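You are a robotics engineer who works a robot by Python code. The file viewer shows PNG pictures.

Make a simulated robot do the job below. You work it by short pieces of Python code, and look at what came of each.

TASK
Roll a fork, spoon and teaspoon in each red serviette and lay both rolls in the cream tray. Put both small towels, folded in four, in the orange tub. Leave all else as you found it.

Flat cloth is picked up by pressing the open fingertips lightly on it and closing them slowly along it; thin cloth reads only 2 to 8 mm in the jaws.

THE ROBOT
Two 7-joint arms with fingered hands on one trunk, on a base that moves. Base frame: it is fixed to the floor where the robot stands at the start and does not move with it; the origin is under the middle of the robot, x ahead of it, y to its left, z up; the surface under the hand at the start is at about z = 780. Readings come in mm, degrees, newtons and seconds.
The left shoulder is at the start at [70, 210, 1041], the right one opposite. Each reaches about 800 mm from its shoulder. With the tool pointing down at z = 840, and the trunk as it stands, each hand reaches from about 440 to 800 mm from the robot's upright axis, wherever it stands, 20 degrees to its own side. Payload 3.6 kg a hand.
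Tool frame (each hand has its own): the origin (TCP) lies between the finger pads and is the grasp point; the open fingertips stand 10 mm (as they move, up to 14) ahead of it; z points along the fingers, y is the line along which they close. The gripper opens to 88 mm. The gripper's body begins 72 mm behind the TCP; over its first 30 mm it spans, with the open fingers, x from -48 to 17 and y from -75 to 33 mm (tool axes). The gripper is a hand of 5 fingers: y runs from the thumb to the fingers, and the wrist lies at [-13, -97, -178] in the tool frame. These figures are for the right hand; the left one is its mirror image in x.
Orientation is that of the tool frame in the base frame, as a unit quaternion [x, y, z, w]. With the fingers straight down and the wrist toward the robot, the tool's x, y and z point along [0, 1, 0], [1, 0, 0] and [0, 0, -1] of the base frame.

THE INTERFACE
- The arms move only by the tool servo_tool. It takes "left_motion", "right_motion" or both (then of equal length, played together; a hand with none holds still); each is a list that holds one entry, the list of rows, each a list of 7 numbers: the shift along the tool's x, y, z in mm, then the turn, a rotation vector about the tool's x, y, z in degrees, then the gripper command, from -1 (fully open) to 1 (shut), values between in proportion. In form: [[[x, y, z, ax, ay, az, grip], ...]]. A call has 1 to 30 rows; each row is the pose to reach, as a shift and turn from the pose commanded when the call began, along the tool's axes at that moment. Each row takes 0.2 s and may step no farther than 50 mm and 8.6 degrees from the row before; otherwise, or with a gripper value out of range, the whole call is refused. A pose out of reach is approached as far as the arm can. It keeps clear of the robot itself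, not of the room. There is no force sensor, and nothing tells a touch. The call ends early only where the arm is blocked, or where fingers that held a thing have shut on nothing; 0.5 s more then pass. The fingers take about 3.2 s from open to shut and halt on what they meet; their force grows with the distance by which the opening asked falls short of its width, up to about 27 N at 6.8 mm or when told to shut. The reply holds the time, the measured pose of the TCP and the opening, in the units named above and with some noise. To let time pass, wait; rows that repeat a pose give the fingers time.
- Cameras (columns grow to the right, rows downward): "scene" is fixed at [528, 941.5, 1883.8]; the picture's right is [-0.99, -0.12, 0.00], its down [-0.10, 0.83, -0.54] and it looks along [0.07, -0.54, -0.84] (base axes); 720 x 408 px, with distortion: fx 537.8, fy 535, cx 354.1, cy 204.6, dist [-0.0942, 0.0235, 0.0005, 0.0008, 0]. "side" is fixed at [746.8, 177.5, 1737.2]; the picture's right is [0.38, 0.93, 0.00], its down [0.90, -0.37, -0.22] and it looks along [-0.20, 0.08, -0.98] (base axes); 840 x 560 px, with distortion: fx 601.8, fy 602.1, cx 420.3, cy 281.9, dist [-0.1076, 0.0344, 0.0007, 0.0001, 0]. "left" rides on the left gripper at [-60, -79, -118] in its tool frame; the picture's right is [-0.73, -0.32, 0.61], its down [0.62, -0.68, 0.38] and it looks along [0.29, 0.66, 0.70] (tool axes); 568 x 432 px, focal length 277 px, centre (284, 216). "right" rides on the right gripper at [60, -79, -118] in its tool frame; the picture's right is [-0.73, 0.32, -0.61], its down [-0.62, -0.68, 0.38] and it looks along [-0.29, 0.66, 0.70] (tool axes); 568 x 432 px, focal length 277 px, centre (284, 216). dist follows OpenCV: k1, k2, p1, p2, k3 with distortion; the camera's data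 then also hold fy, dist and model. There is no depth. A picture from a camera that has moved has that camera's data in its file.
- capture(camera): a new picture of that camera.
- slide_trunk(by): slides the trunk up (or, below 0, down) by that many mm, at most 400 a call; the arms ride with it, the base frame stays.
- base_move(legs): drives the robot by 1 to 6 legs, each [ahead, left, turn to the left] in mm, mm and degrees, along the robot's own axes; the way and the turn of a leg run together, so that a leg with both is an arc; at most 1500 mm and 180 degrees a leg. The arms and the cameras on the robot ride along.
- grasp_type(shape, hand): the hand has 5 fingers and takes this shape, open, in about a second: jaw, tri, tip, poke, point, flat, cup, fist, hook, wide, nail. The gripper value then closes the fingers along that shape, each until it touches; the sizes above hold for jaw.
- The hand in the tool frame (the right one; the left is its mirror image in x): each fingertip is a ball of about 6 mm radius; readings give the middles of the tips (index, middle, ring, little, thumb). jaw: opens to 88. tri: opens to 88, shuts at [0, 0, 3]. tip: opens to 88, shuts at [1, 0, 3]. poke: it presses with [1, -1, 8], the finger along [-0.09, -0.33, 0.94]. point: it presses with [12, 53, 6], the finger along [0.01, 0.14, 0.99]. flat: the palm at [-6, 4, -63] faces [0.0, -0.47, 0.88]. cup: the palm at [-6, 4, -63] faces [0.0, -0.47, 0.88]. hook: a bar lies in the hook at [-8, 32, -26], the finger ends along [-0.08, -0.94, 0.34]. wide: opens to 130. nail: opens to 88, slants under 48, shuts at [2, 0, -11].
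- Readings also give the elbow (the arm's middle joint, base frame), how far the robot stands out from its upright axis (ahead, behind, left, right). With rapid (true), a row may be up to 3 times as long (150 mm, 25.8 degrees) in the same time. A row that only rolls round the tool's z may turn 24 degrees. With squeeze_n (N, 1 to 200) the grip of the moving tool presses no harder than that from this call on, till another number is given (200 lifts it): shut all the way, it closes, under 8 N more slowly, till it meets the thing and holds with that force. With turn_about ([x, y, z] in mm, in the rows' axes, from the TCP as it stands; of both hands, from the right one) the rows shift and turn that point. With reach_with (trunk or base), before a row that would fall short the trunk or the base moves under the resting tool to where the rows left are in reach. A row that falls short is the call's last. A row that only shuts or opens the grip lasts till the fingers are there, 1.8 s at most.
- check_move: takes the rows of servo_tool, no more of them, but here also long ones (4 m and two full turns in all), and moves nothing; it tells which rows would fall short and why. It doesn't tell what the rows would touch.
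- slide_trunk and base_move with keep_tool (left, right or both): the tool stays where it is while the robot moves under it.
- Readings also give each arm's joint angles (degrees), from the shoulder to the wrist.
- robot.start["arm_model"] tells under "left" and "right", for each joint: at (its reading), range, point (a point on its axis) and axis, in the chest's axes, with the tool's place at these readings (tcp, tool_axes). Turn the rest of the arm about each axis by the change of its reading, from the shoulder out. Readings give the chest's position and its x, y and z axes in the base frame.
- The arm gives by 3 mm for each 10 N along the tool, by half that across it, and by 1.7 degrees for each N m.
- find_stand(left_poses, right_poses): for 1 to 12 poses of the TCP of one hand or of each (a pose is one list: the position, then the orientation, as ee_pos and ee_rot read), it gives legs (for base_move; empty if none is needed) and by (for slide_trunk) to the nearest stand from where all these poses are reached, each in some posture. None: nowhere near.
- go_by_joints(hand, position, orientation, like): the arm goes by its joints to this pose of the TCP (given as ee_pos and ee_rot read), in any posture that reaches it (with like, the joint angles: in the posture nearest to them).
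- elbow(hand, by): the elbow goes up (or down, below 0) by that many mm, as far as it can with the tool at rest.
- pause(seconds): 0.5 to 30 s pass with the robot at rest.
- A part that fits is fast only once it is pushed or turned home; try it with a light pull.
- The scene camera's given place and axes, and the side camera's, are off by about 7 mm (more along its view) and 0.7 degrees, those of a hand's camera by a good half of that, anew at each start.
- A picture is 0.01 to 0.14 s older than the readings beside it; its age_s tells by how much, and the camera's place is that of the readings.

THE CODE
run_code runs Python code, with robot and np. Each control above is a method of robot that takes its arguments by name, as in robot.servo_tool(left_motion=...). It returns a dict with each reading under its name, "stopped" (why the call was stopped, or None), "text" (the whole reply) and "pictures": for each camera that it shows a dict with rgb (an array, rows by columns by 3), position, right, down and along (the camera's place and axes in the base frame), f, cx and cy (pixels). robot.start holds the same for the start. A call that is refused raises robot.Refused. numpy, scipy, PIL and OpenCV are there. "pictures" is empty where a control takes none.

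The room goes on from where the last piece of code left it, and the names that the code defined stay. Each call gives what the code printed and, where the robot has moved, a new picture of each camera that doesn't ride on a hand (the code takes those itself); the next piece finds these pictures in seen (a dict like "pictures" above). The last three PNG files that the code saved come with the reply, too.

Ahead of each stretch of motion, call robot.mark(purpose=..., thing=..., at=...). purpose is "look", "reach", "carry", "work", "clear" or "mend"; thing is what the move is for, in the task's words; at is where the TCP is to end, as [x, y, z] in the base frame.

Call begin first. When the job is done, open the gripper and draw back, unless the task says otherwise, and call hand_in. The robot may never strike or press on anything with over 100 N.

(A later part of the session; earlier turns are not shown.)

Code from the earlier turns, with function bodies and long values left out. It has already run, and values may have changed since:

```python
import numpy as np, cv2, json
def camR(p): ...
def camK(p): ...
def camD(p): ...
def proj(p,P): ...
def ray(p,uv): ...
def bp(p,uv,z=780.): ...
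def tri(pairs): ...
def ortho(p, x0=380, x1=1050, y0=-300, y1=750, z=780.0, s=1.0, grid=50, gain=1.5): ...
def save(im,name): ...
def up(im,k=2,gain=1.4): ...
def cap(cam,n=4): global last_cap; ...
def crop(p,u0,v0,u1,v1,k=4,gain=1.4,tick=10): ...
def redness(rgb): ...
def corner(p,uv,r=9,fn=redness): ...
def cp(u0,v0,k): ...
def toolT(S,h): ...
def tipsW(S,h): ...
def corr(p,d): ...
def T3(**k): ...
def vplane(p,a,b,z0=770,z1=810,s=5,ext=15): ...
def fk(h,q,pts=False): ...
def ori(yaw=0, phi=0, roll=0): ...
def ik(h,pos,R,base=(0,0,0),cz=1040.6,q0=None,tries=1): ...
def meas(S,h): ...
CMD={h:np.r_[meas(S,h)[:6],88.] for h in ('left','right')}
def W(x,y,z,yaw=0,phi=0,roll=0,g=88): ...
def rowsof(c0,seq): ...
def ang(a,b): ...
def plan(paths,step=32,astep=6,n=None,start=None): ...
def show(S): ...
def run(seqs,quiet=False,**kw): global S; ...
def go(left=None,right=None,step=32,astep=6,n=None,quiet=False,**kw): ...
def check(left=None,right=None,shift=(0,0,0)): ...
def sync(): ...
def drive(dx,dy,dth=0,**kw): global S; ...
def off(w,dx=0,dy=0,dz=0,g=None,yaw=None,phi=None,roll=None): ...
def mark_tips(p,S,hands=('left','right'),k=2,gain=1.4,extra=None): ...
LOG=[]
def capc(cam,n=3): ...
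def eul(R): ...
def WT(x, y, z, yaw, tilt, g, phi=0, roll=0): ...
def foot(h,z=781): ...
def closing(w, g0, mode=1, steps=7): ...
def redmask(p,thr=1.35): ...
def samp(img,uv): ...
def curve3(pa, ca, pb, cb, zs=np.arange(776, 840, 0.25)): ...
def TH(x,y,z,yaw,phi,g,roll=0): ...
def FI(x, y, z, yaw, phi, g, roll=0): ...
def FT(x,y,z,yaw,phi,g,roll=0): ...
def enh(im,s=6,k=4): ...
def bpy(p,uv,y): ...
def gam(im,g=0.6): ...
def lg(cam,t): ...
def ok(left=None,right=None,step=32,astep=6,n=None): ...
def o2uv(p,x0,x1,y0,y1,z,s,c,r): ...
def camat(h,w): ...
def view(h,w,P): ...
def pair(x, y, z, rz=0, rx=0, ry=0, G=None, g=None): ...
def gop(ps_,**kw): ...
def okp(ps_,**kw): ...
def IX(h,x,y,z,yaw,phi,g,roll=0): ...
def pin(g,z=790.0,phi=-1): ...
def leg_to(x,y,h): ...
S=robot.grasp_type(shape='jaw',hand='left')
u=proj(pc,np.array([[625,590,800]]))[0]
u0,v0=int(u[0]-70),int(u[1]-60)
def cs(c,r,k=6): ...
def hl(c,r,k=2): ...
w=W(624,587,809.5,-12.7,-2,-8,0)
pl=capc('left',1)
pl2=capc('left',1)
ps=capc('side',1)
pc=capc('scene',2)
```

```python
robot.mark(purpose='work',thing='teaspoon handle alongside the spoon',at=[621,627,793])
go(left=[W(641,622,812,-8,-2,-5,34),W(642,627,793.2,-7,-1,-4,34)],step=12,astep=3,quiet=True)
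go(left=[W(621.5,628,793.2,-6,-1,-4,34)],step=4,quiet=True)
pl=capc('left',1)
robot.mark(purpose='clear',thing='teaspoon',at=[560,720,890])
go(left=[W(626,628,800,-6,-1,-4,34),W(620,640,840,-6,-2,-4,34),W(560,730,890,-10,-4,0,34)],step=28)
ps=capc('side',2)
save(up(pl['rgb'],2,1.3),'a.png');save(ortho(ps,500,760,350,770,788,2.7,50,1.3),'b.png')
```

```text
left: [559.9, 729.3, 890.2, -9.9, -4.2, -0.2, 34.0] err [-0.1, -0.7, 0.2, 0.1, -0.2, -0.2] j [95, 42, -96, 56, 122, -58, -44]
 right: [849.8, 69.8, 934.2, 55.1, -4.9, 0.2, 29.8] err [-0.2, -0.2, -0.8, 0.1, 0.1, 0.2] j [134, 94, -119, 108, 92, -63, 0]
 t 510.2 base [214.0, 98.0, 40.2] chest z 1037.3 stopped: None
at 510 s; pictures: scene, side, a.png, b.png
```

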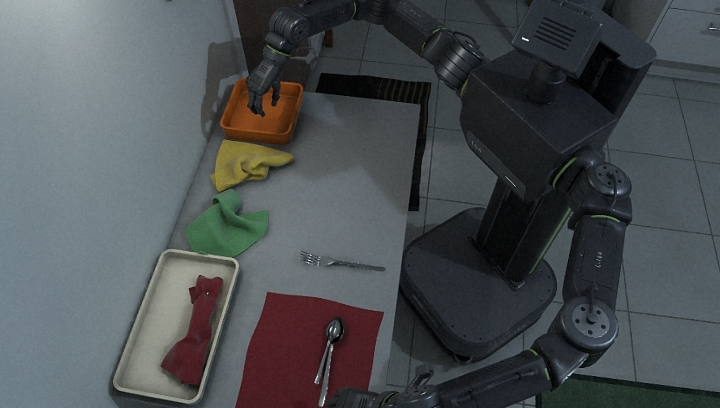

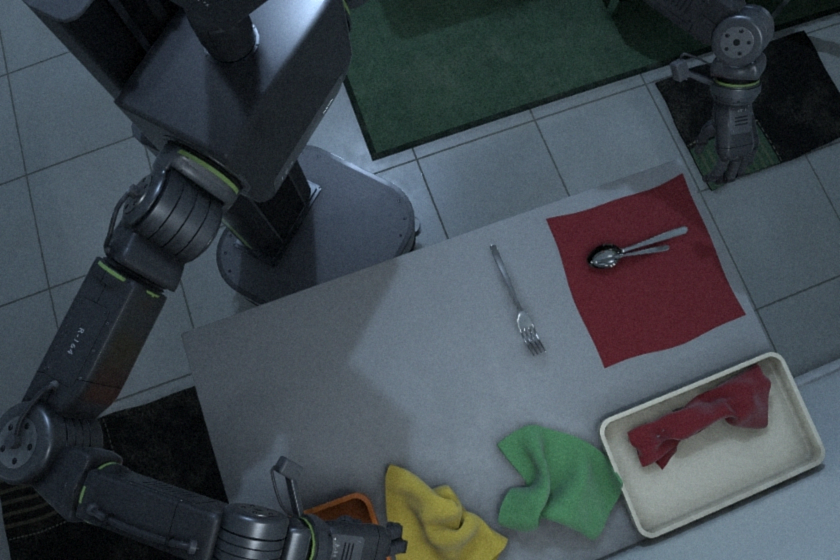

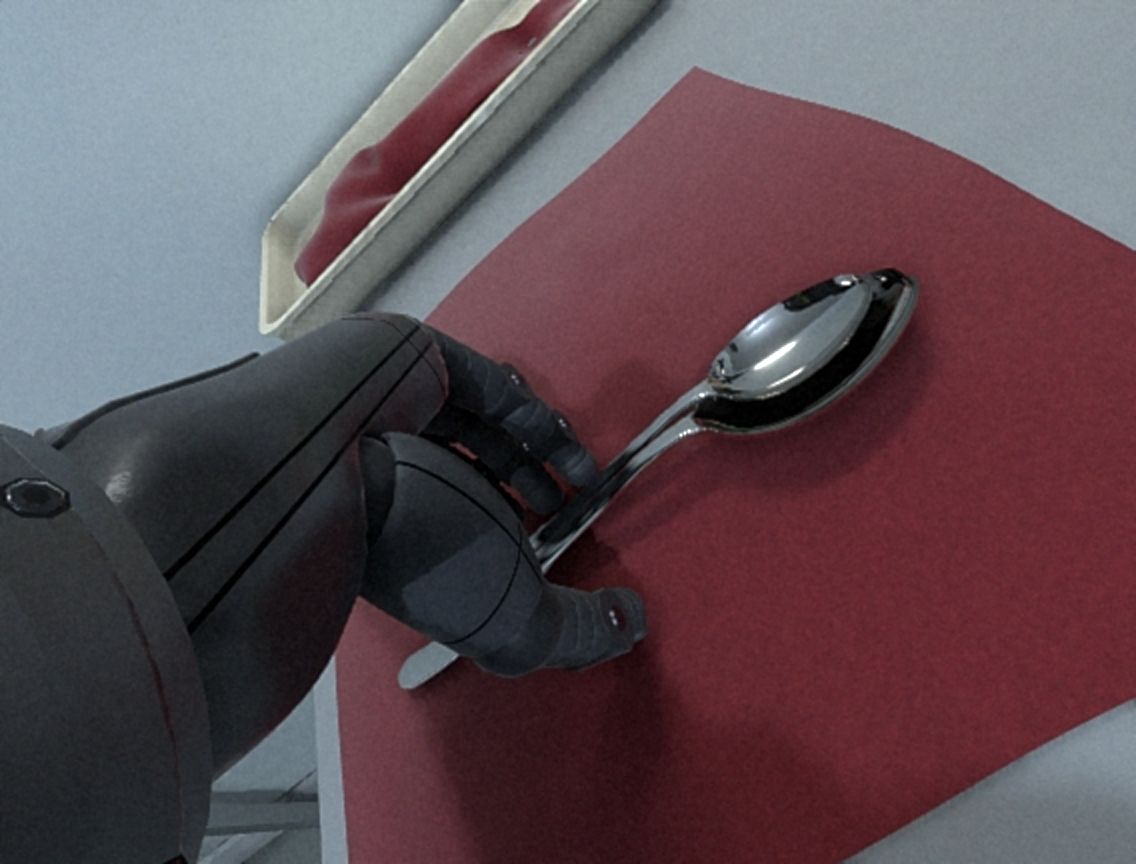

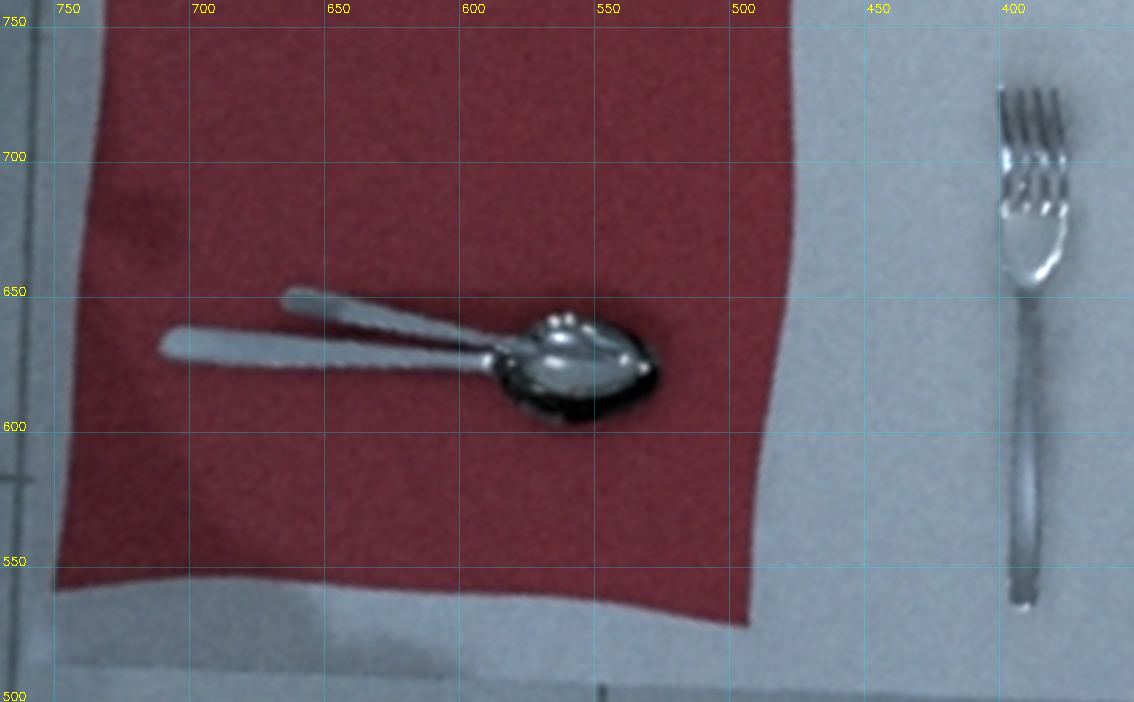

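```python
robot.mark(purpose='reach',thing='second fork',at=[668.6,388.5,774])
S=robot.grasp_type(shape='nail',hand='right'); CMD['right'][6]=88
path=[W(760,250,900,72,-2,0,50),W(672,380,830,88.3,0,0,33),W(668.6,388.5,797,88.3,0,0,31)]
later=[W(668.6,388.5,774,88.3,0,0,31),W(668,388,830,88.3,0,14,0),W(640,500,840,40,0,14,0),W(624.5,585,815,-4,0,10,0),W(624.5,585,796,-4,0,4,0)]
print(ok(right=path+later))
if ok(right=path):
    go(right=path,step=32)
pr=capc('right',2); ps=capc('side',1)
tp=tipsW(S,'right'); print(tp.round(1))
save(mark_tips(pr,S,hands=('right',),k=2,gain=1.3,extra=np.array([[666.2,388.5,785],[533,391,783],[728,386,792]])),'a.png')
```

```text
right hand would fall short: row 30 (row 30: joint 2, 6 at its end (1 is at the shoulder); short by 8.0 mm and 3.0 degrees; no clear posture reaches the last pose from here; it does with the base 100.0 mm ahead and 0.0 to the left; it does with the tool turned by [15.0, -1.0, 0.0] degrees about the base axes; with reach_with the robot looks for a place from which the rows are in reach)
False
 left: [559.5, 730.1, 889.8, -9.8, -4.2, -0.2, 34.0] err [-0.5, 0.1, -0.2, 0.2, -0.2, -0.2] j [95, 42, -96, 56, 122, -58, -44]
 right: [669.9, 389.2, 797.3, 88.1, -0.1, -0.1, 31.5] err [1.3, 0.7, 0.3, -0.2, -0.1, -0.1] j [105, 37, -121, 104, 81, -31, 26]
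 t 515.5 base [214.0, 98.0, 40.2] chest z 1037.1 stopped: None
[[669.7 411.8 807.9]
 [676.1 385.9 837.7]
 [690.8 382.2 844. ]
 [700.1 380.7 849.6]
 [668.3 367.  808.7]]
at 515 s; pictures: scene, side, a.png
```

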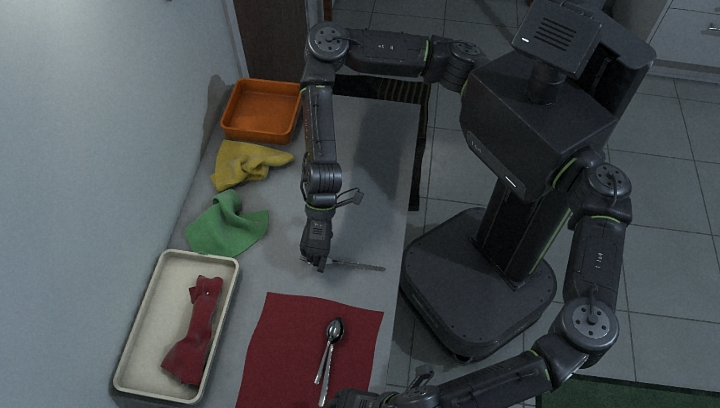

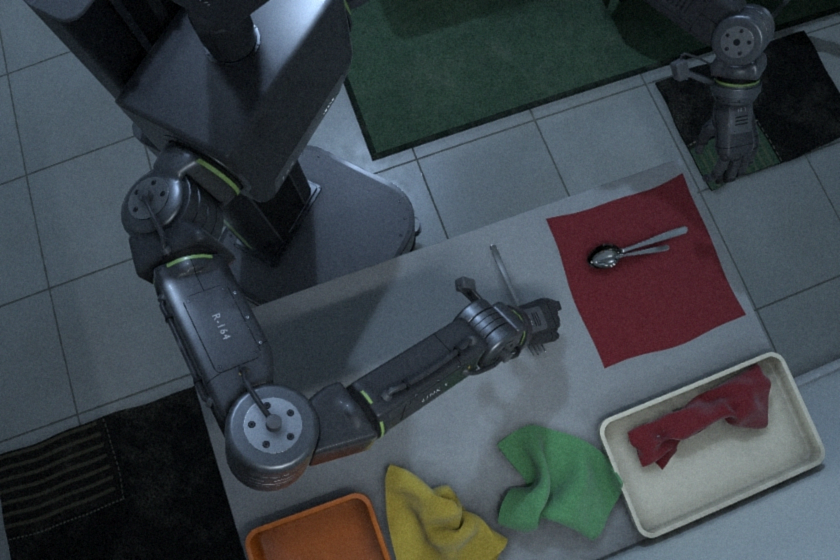

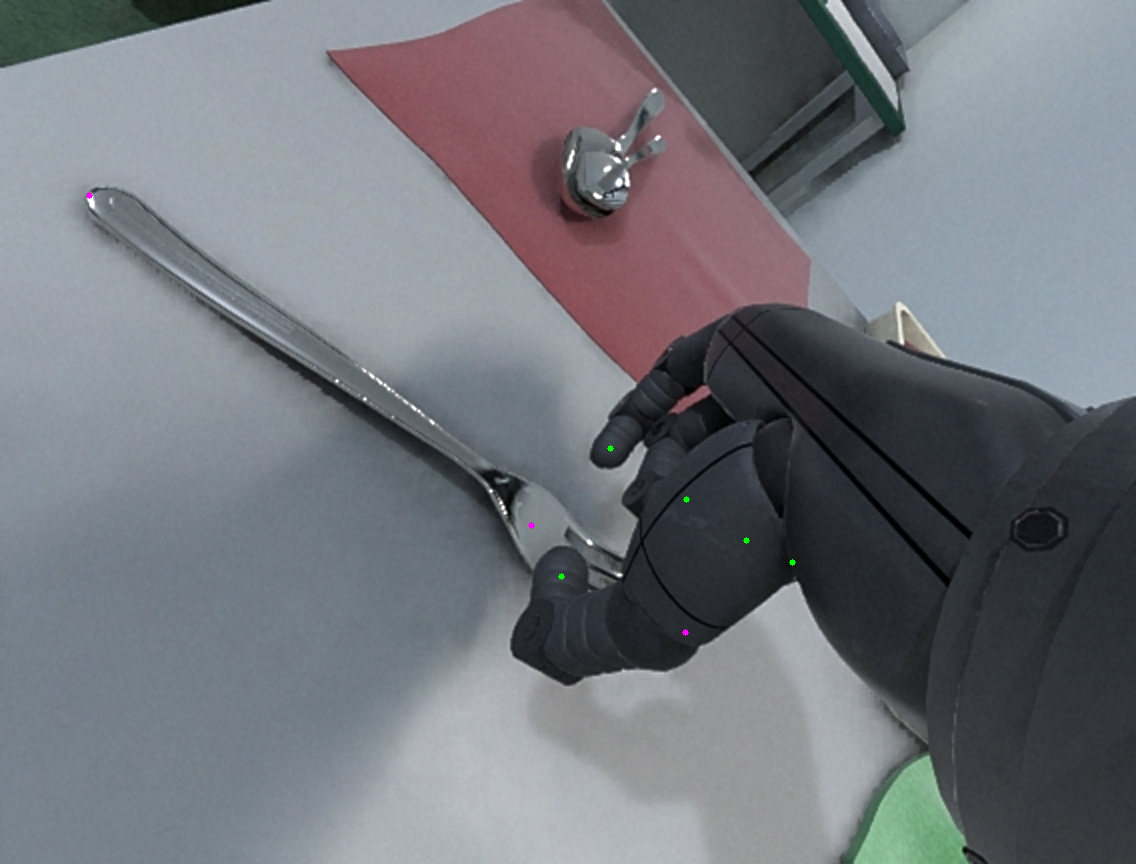

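```python
w=W(667.4,388.0,774,88.3,0,0,31)
go(right=[off(w,dz=8),w],step=8,quiet=True)
run({'right':np.array([off(w,g=0)]*5)},squeeze_n=6)
pr=capc('right',2)
print(tipsW(S,'right').round(1))
save(mark_tips(pr,S,hands=('right',),k=2,gain=1.3),'a.png')
```

```text
left: [559.3, 730.0, 890.0, -9.8, -4.2, -0.2, 34.0] err [-0.7, 0.0, 0.0, 0.2, -0.2, -0.2] j [96, 42, -96, 56, 122, -58, -44]
 right: [668.6, 389.0, 775.0, 88.4, -0.1, 0.0, 19.4] err [1.2, 1.0, 1.0, 0.1, -0.1, 0.0] j [103, 36, -123, 103, 78, -28, 27]
 t 518.5 base [214.0, 98.0, 40.2] chest z 1036.4 stopped: None
[[667.2 402.8 786. ]
 [675.  385.3 822.7]
 [689.3 382.6 828.5]
 [699.4 382.2 832.1]
 [666.7 373.  787.3]]
at 519 s; pictures: scene, side, a.png
```

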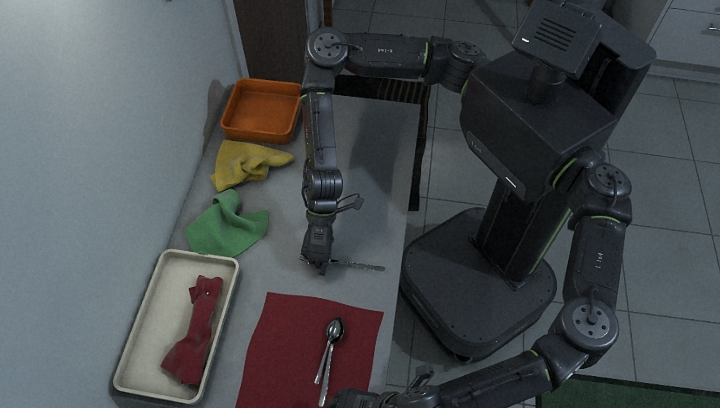

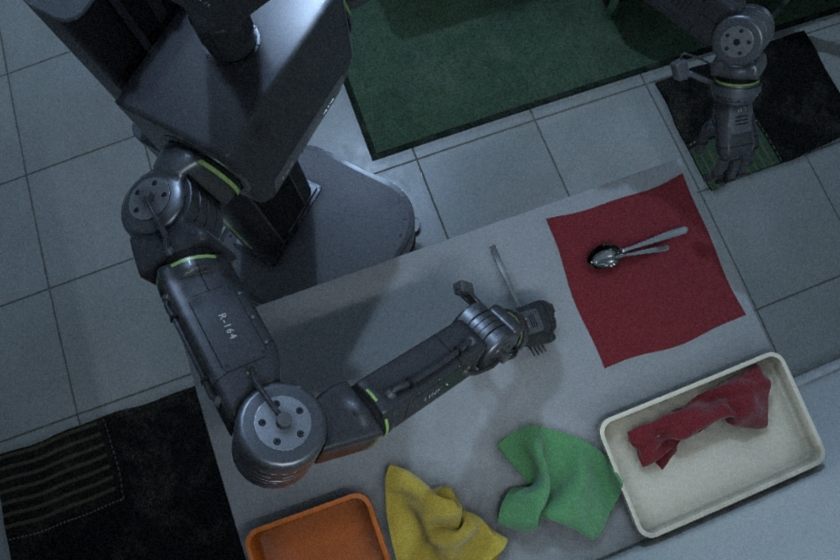

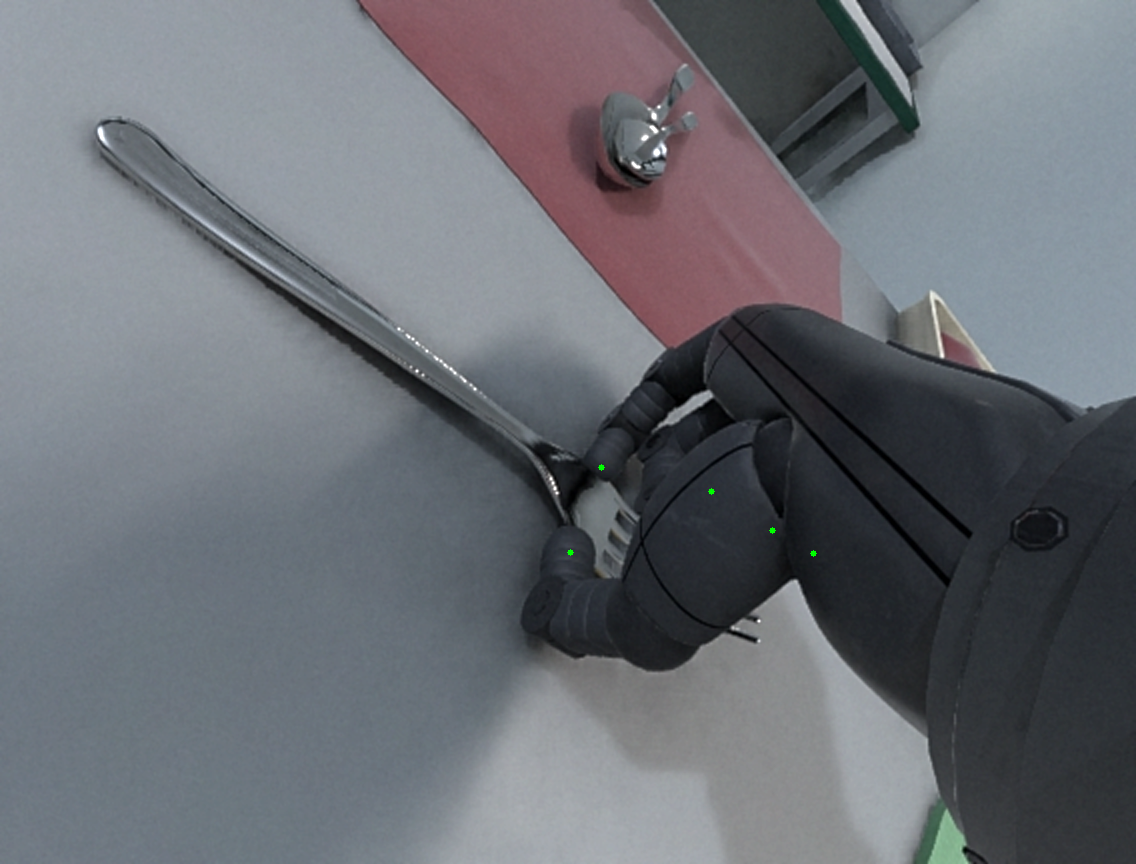

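```python
robot.mark(purpose='carry',thing='second fork onto the serviette',at=[624.5,585,797])
w=off(w,g=0)
go(right=[off(w,dz=4),off(w,dz=14,roll=6),off(w,dz=40,roll=14)],step=5,astep=2.5,squeeze_n=6)
pr=capc('right',2); pc=capc('scene',1)
save(up(pr['rgb'],2,1.3),'a.png')
u=proj(pc,np.array([[630,390,810]]))[0]; u0,v0=int(u[0]-70),int(u[1]-45)
save(crop(pc,u0,v0,u0+140,v0+90,6,1.4),'b.png')
```

```text
left: [559.5, 730.1, 889.8, -9.8, -4.2, -0.2, 34.0] err [-0.5, 0.1, -0.2, 0.2, -0.2, -0.2] j [96, 42, -96, 56, 122, -58, -44]
 right: [668.5, 388.5, 813.7, 88.5, -0.2, 14.0, 18.7] err [1.1, 0.5, -0.3, 0.2, -0.2, 0.0] j [100, 40, -113, 96, 110, -34, 1]
 t 521.2 base [214.0, 98.0, 40.2] chest z 1037.0 stopped: None
at 521 s; pictures: scene, side, a.png, b.png
```

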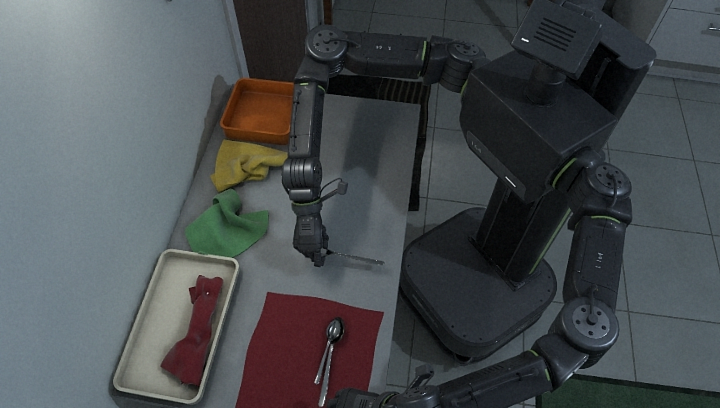

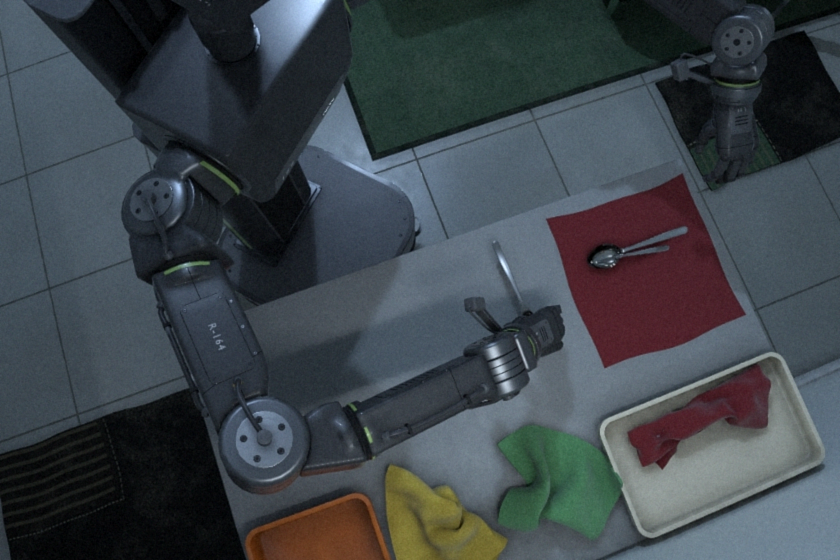

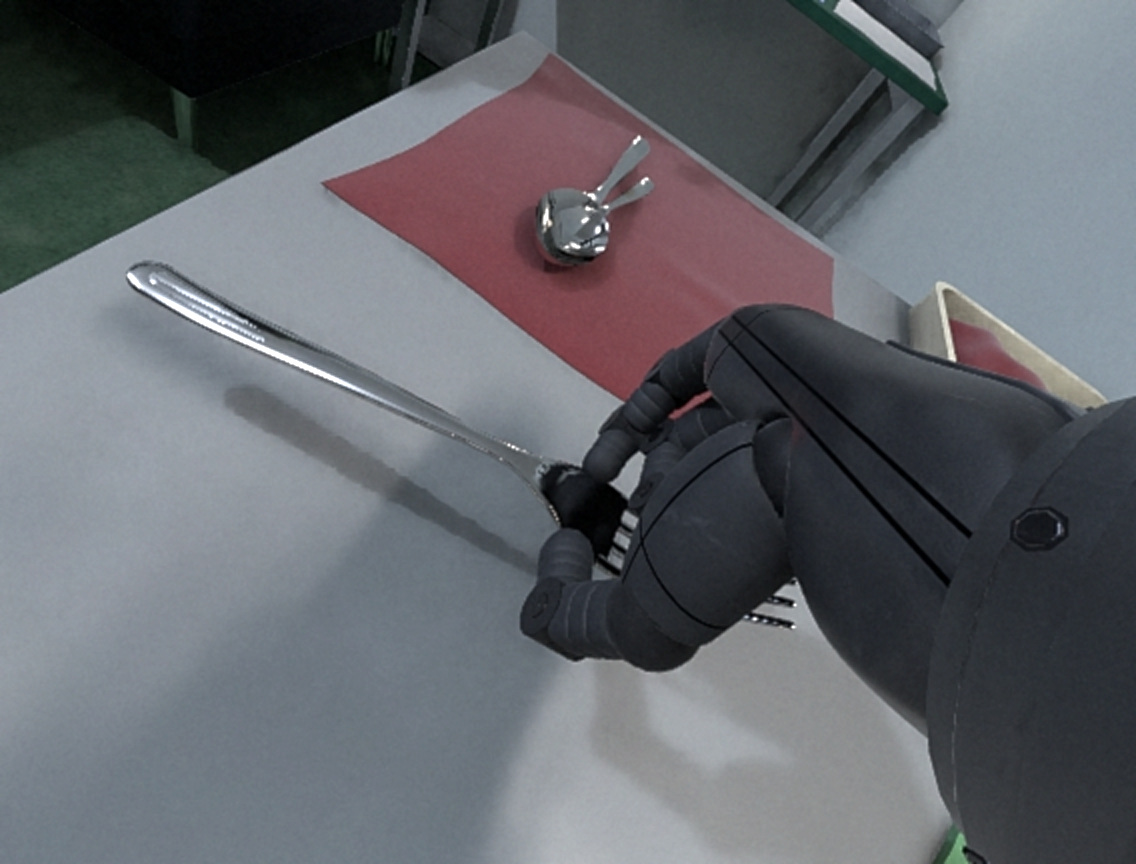

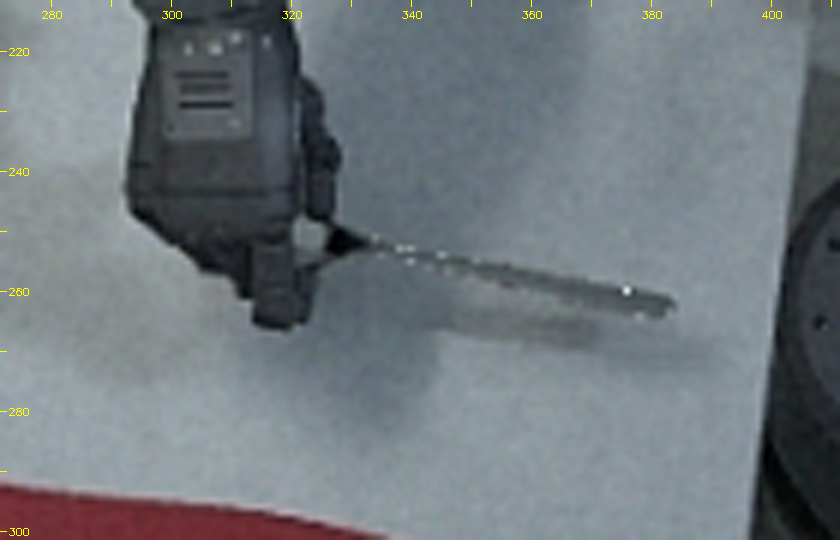

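```python
ps=capc('side',1)
e=tri([(pr,hl(128,274)),(pc,cs(675,306))]); print('end',e)
nk=tri([(pr,hl(535,470)),(pc,cs(362,241))]); print('neck',nk)
m=meas(S,'right'); R=ori(*m[3:6]); et=R.T@(e[0]-m[:3]); nt=R.T@(nk[0]-m[:3]); print(et,nt)
tp=tipsW(S,'right'); mid=(tp[0]+tp[4])/2; print(mid, R.T@(mid-m[:3]))
for w2 in [W(624,586,800,-4,0,14,0),W(624,586,797,-4,-2,12,0),W(624,586,797,-4,-4,10,0),W(624,586,797,-4,-3,8,0)]:
    R2=ori(*w2[3:6]); print(w2, (w2[:3]+R2@et).round(1),(w2[:3]+R2@nt).round(1))
    print(ok(right=[W(660,440,832,65,0,14,0),W(640,520,838,30,0,14,0),off(w2,dz=30),w2]))
```

```text
end (array([535.15091268, 391.46158138, 808.72851853]), [np.float64(0.4205401067743945), np.float64(0.4205401067746145)])
neck (array([652.47488853, 387.89686677, 827.67414524]), [np.float64(0.28259840257611646), np.float64(0.2825984025759193)])
[128.20047211  -0.59335186  37.14502072] [18.91357335 -0.98945809 -9.68206683]
[669.31775622 386.94636853 824.97386376] [  1.9   -1.5  -11.15]
[624. 586. 800.  -4.   0.  14.   0.] [632.7 719.1 795. ] [624.1 602.  814. ]
True
[624. 586. 797.  -4.  -2.  12.   0.] [634.  718.7 787.3] [623.8 602.5 810.4]
True
[624. 586. 797.  -4.  -4.  10.   0.] [635.3 718.2 782.7] [623.5 603.  809.7]
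True
[624. 586. 797.  -4.  -3.   8.   0.] [634.6 717.7 778.1] [623.7 603.5 809.2]
True
at 521 s; pictures: scene, side
```

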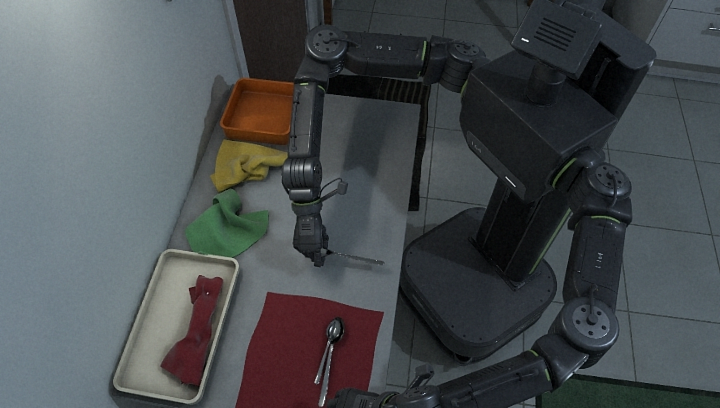

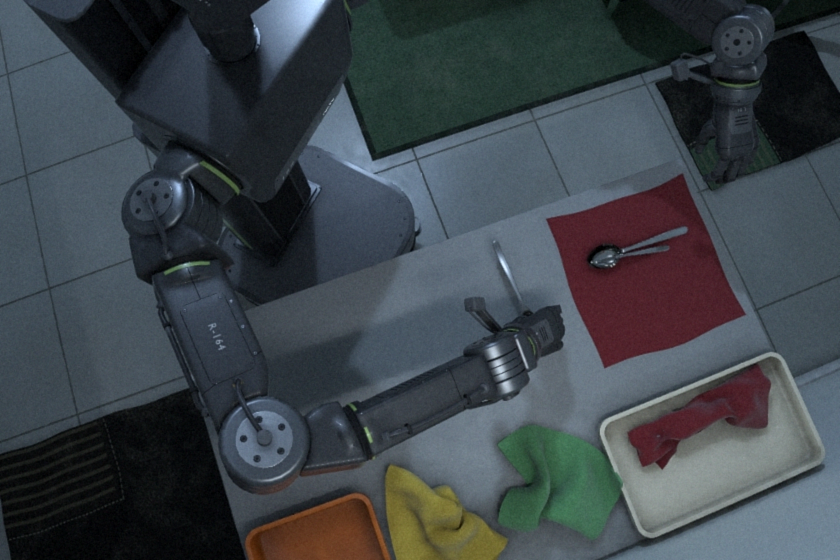

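```python
w2=W(629,580,812,-4,-1,13,0)
path=[W(662,430,832,70,0,14,0),W(642,515,838,32,0,14,0),W(630,574,828,0,-1,14,0),w2]
go(right=path,step=12,astep=4.5,squeeze_n=6)
pr=capc('right',2); pc=capc('scene',1); ps=capc('side',1)
save(up(pr['rgb'],2,1.3),'a.png')
u=proj(pc,np.array([[625,610,800]]))[0]; u0,v0=int(u[0]-70),int(u[1]-60)
save(crop(pc,u0,v0,u0+140,min(v0+110,407),6,1.4),'b.png')
save(ortho(ps,500,760,460,770,795,3,50,1.3),'c.png')
```

```text
left: [559.3, 730.5, 889.7, -9.8, -4.2, -0.2, 34.0] err [-0.7, 0.5, -0.3, 0.2, -0.2, -0.2] j [96, 42, -96, 56, 122, -58, -44]
 right: [629.2, 580.4, 811.6, -3.8, -1.2, 13.2, 16.2] err [0.2, 0.4, -0.4, 0.2, -0.2, 0.2] j [92, -14, -107, 52, 62, -81, 120]
 t 527.3 base [214.0, 98.0, 40.2] chest z 1037.0 stopped: None
at 527 s; pictures: scene, side, a.png, b.png, c.png
```

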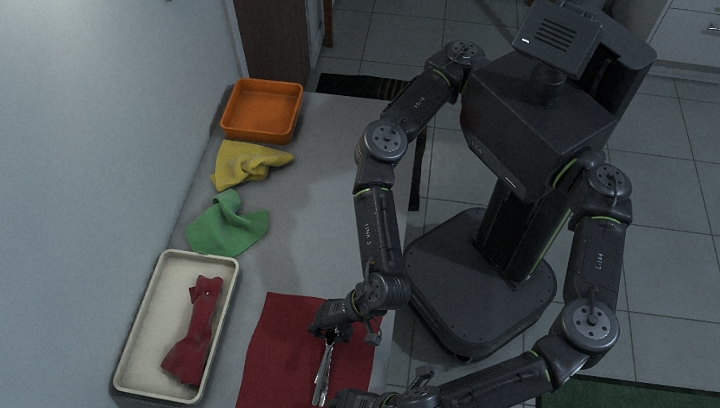

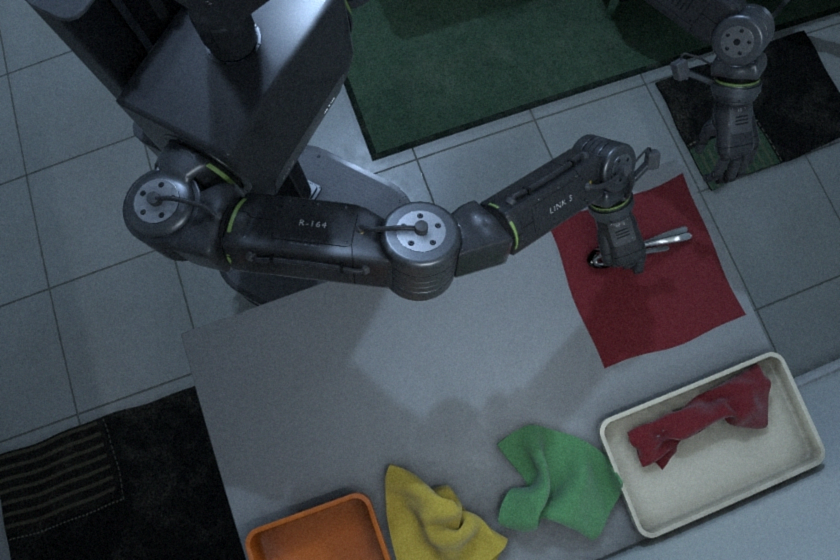

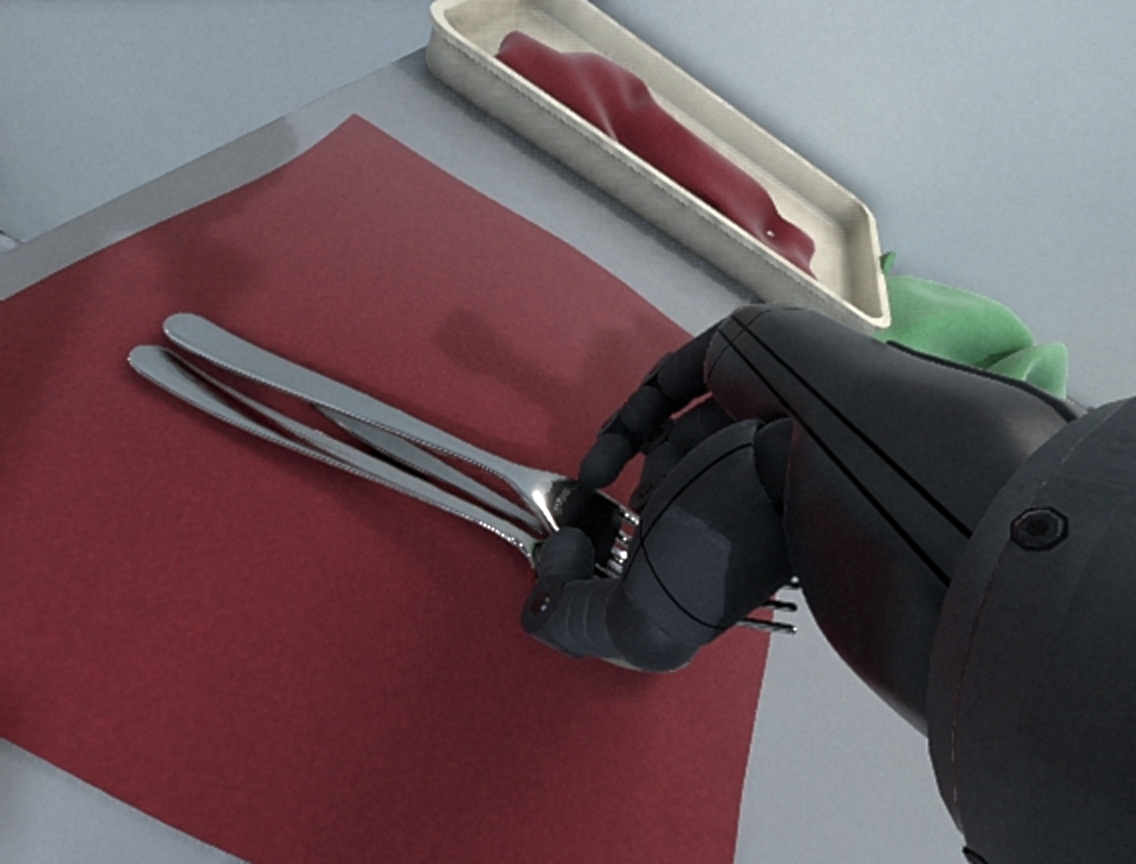

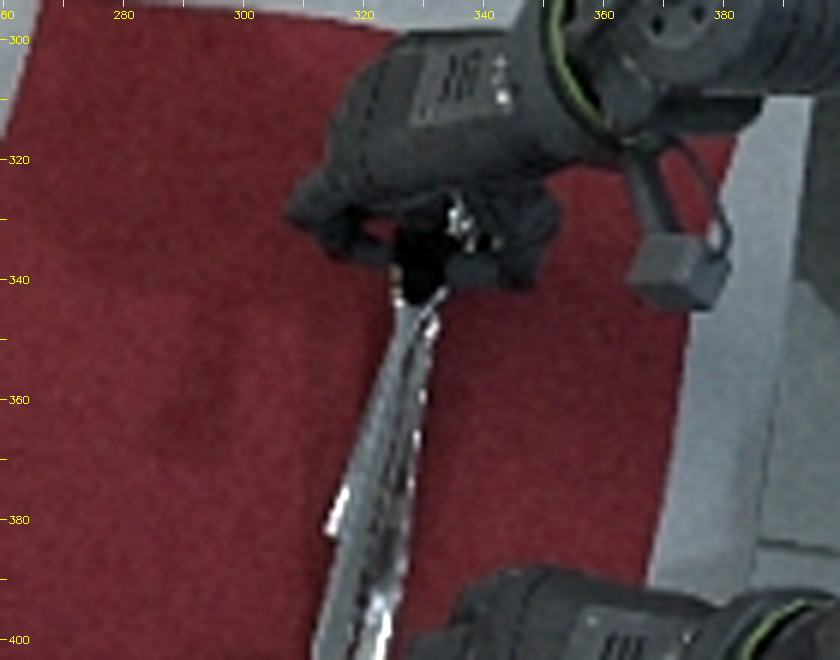

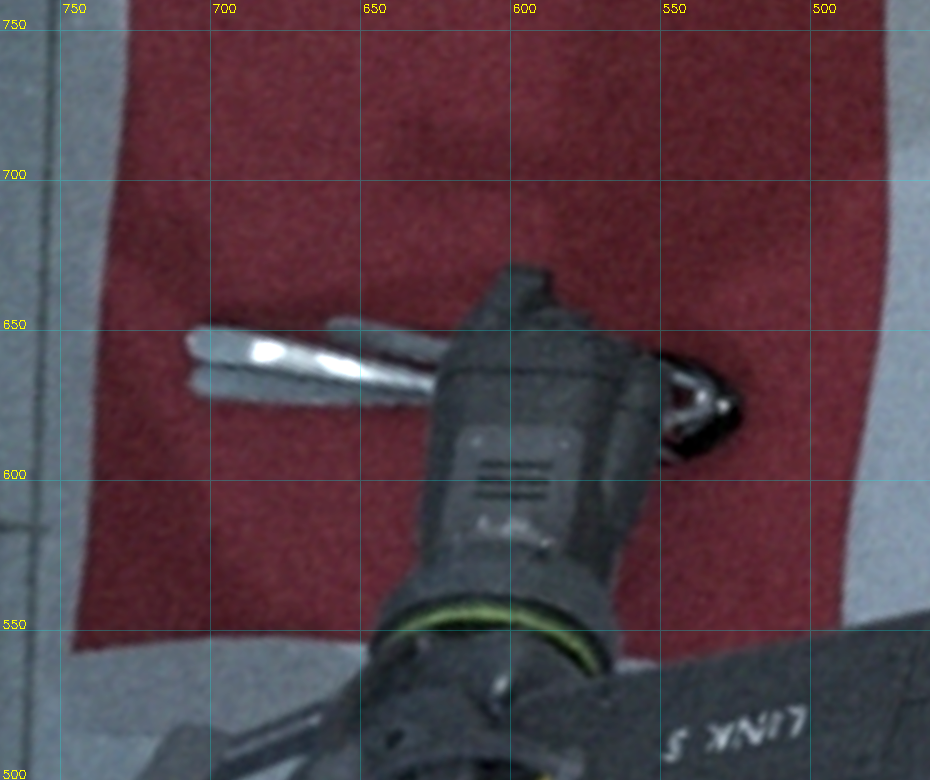

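```python
w=W(628.3,580,793.5,-2.5,-1,12,0)
go(right=[w],step=5,astep=2,squeeze_n=6)
pr=capc('right',1)
robot.mark(purpose='clear',thing='fork',at=[628,578,830])
run({'right':np.array([off(w,g=22),off(w,g=26),off(w,g=32),off(w,g=38),off(w,dz=5,g=42),off(w,dz=16,g=44),off(w,dz=35,dy=-3,g=44)])})
pr2=capc('right',2); ps=capc('side',1)
save(up(pr['rgb'],2,1.3),'a.png');save(up(pr2['rgb'],2,1.3),'b.png')
```

```text
left: [559.1, 730.4, 889.8, -9.8, -4.2, -0.2, 34.0] err [-0.9, 0.4, -0.2, 0.2, -0.2, -0.2] j [96, 42, -96, 56, 122, -58, -44]
 right: [629.6, 580.6, 793.8, -2.8, -1.3, 12.1, 16.2] err [1.3, 0.6, 0.3, -0.3, -0.3, 0.1] j [88, -14, -105, 49, 58, -81, 117]
 t 528.5 base [214.0, 98.0, 40.2] chest z 1037.7 stopped: None
 left: [559.2, 730.7, 889.6, -9.8, -4.2, -0.2, 34.0] err [-0.8, 0.7, -0.4, 0.2, -0.2, -0.2] j [95, 42, -95, 56, 121, -58, -44]
 right: [628.7, 577.6, 828.0, -2.8, -1.3, 12.1, 43.5] err [0.4, 0.6, -0.5, -0.3, -0.3, 0.1] j [95, -13, -108, 53, 66, -81, 118]
 t 531.5 base [214.0, 98.0, 40.2] chest z 1036.8 stopped: None
at 532 s; pictures: scene, side, a.png, b.png
```

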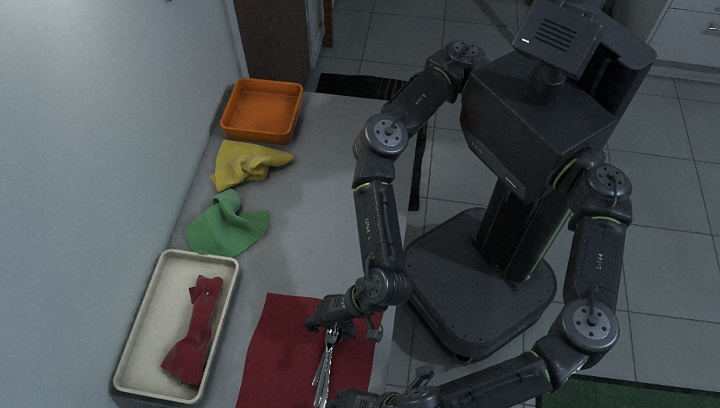

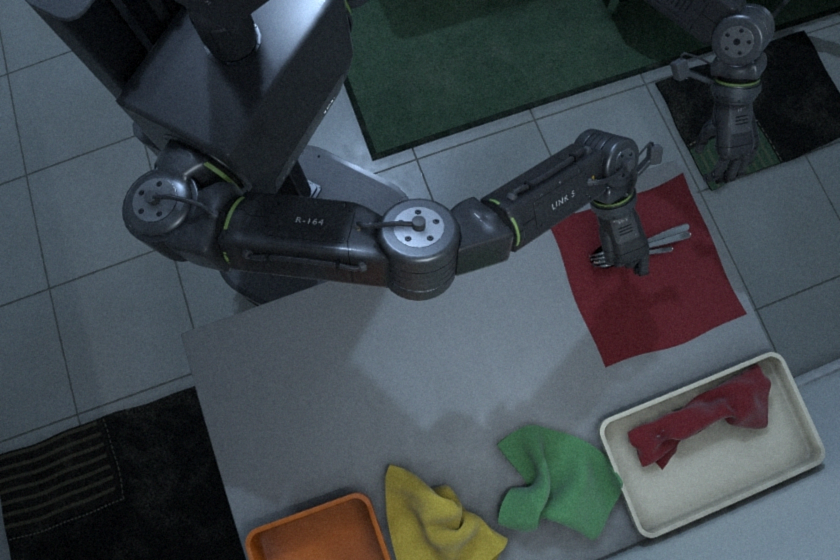

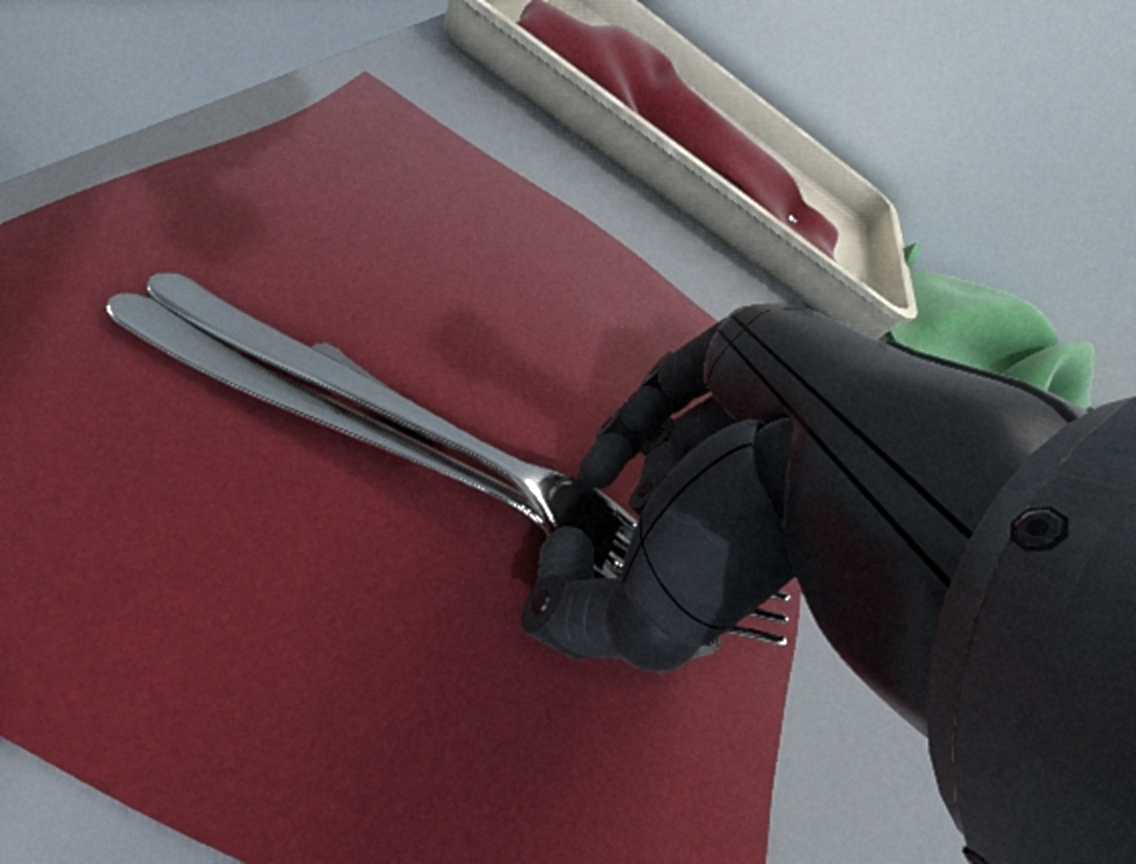

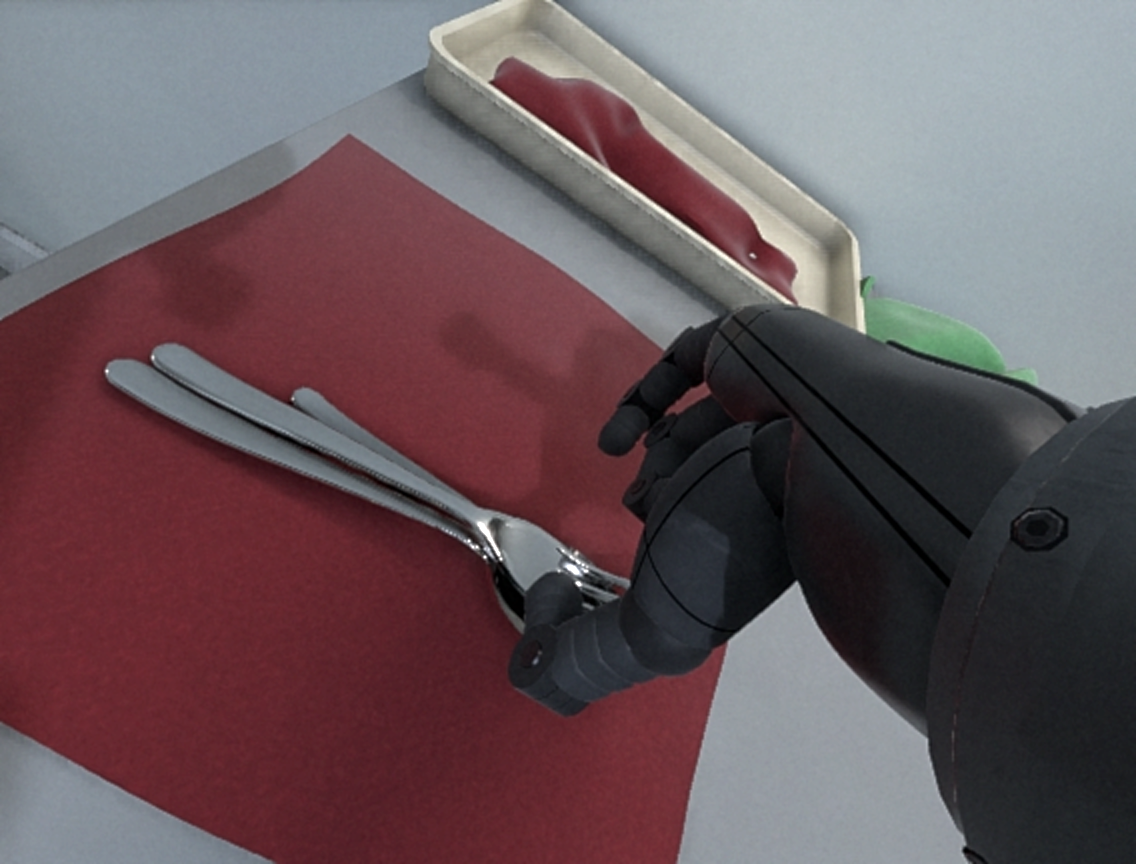

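```python
rs=[q for q in LOG if q['cam']=='right'][-7:]
for q in rs: print(q['t'],np.round(q['position']))
ls=[q for q in LOG if q['cam']=='left'][-8:]
for q in ls: print('L',q['t'],np.round(q['position']))
bs=[]
for q in LOG:
    b=tuple(np.round(q['S']['robot x, y, heading']))
    if not bs or bs[-1][1]!=b: bs.append((q['t'],b))
print(bs)
pl=capc('left',2); save(up(pl['rgb'],2,1.3),'a.png')
```

```text
462.3 [ 695.  432. 1011.]
515.5 [606. 305. 917.]
518.5 [605. 304. 895.]
521.2 [636. 303. 944.]
527.3 [543. 618. 941.]
528.5 [543. 619. 922.]
531.5 [542. 616. 956.]
L 480.6 [533. 554. 910.]
L 486.8 [677. 375. 943.]
L 494.3 [569. 386. 957.]
L 494.3 [569. 386. 957.]
L 499.6 [536. 573. 950.]
L 500.6 [533. 564. 933.]
L 504.3 [533. 564. 945.]
L 508.2 [535. 585. 916.]
[(47.4, (np.float64(129.0), np.float64(47.0), np.float64(0.0))), (223.6, (np.float64(57.0), np.float64(46.0), np.float64(-0.0))), (439.7, (np.float64(223.0), np.float64(503.0), np.float64(-1.0))), (468.7, (np.float64(214.0), np.float64(98.0), np.float64(40.0)))]
at 532 s; pictures: a.png
```

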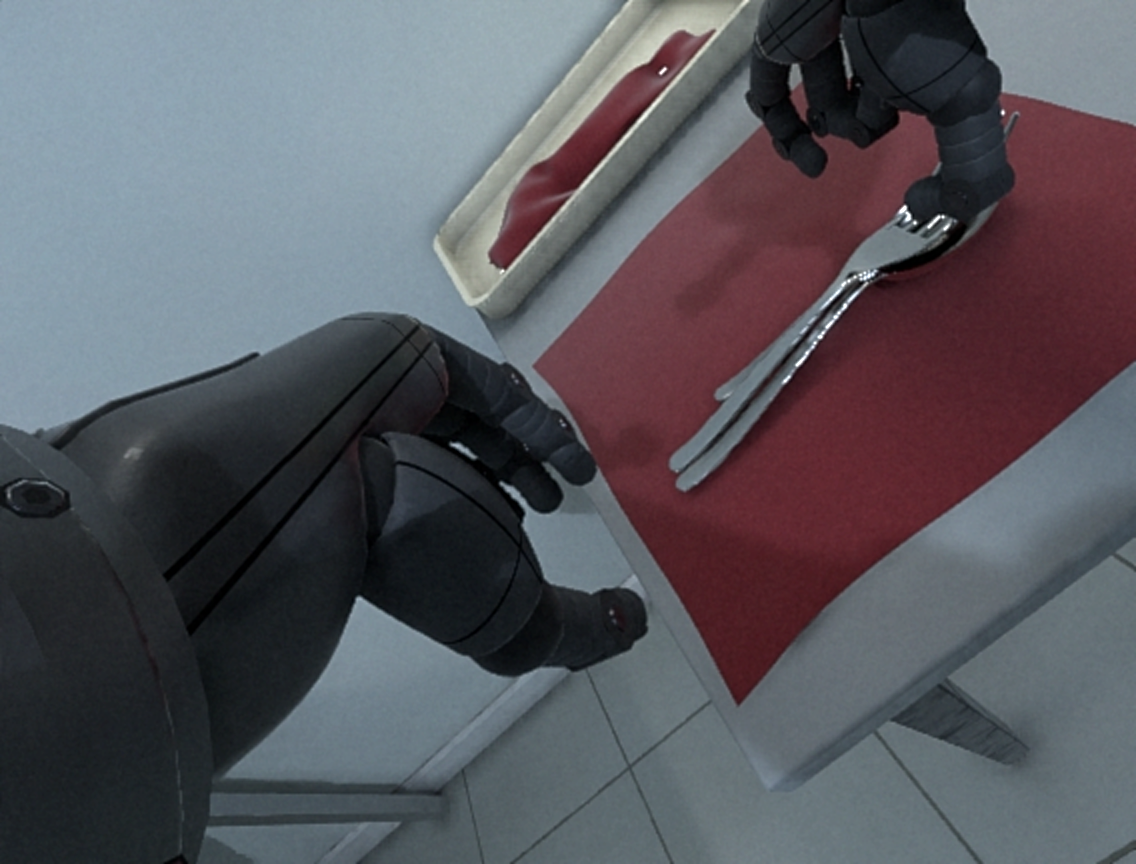

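```python
print('leg foot',bp(pl,hl(440,805),0), 'table leg',bp(pl,hl(1012,755),0))
ra=[q for q in LOG if q['cam']=='right' and abs(q['t']-521.2)<.2][0]; rb=[q for q in LOG if q['cam']=='right' and abs(q['t']-518.5)<.2][0]
la=[q for q in LOG if q['cam']=='left' and abs(q['t']-494.3)<.2][-1]
print(tri([(ra,hl(941,110)),(rb,hl(912,129)),(la,(219,8))]))
print('floor pts', bp(ra,hl(400,88),0), bp(ra,hl(188,145),0))
print(S['text'][:1500])
```

```text
leg foot [[1054.25414514 1704.32294231   -0.        ]] table leg [[541.15944314 719.81217389   0.        ]]
(array([1073.01540866, 1639.98985957,  770.52021399]), [np.float64(1.9972579827330341), np.float64(0.32804794070649884), np.float64(2.035404147825022)])
floor pts [[-121.50903079 1999.82298813    0.        ]] [[-250.45540151 1292.39068557    0.        ]]
time_s: 531.5
left_ee_pos: [559.2, 730.7, 889.6]
left_ee_rot: [0.764, 0.644, 0.022, 0.029]
left_grip_width: 34.0
left_shape: jaw
left_fingertips: [[-5.3, 23.3, 4.0], [9.2, 23.3, 3.8], [23.0, 22.7, -0.3], [36.3, 24.7, -10.2], [-0.1, -24.0, 1.7]]
left_joint angles: [95.3, 42.0, -95.4, 56.0, 121.2, -58.4, -43.5]
left_elbow: [203.0, 605.0, 1057.0]
right_ee_pos: [628.7, 577.6, 828.0]
right_ee_rot: [0.721, 0.685, 0.084, -0.065]
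right_grip_width: 43.5
right_shape: nail
right_fingertips: [[-0.1, 28.3, -10.2], [-6.6, -2.7, -40.1], [-20.0, -5.9, -47.3], [-30.5, -7.9, -52.0], [0.2, -28.5, -10.6]]
right_joint angles: [95.2, -13.2, -108.5, 53.0, 65.7, -81.2, 118.3]
right_elbow: [564.0, 245.0, 1054.0]
right joints allow a turn about the tool's z of: [10.0, -80.0]
trunk travel left (down, up): [-573.0, 367.0]
robot x, y, heading: [214.0, 98.0, 40.2]
stands out: [730.0, 270.0, 460.0, 270.0]
chest position: [215.2, 103.1, 1036.8]
chest axes: [[0.7662, 0.6425, -0.0037], [-0.6426, 0.7662, -0.0017], [0.0017, 0.0037, 1.0]]
at 532 s; pictures: none, as the robot has not moved
```

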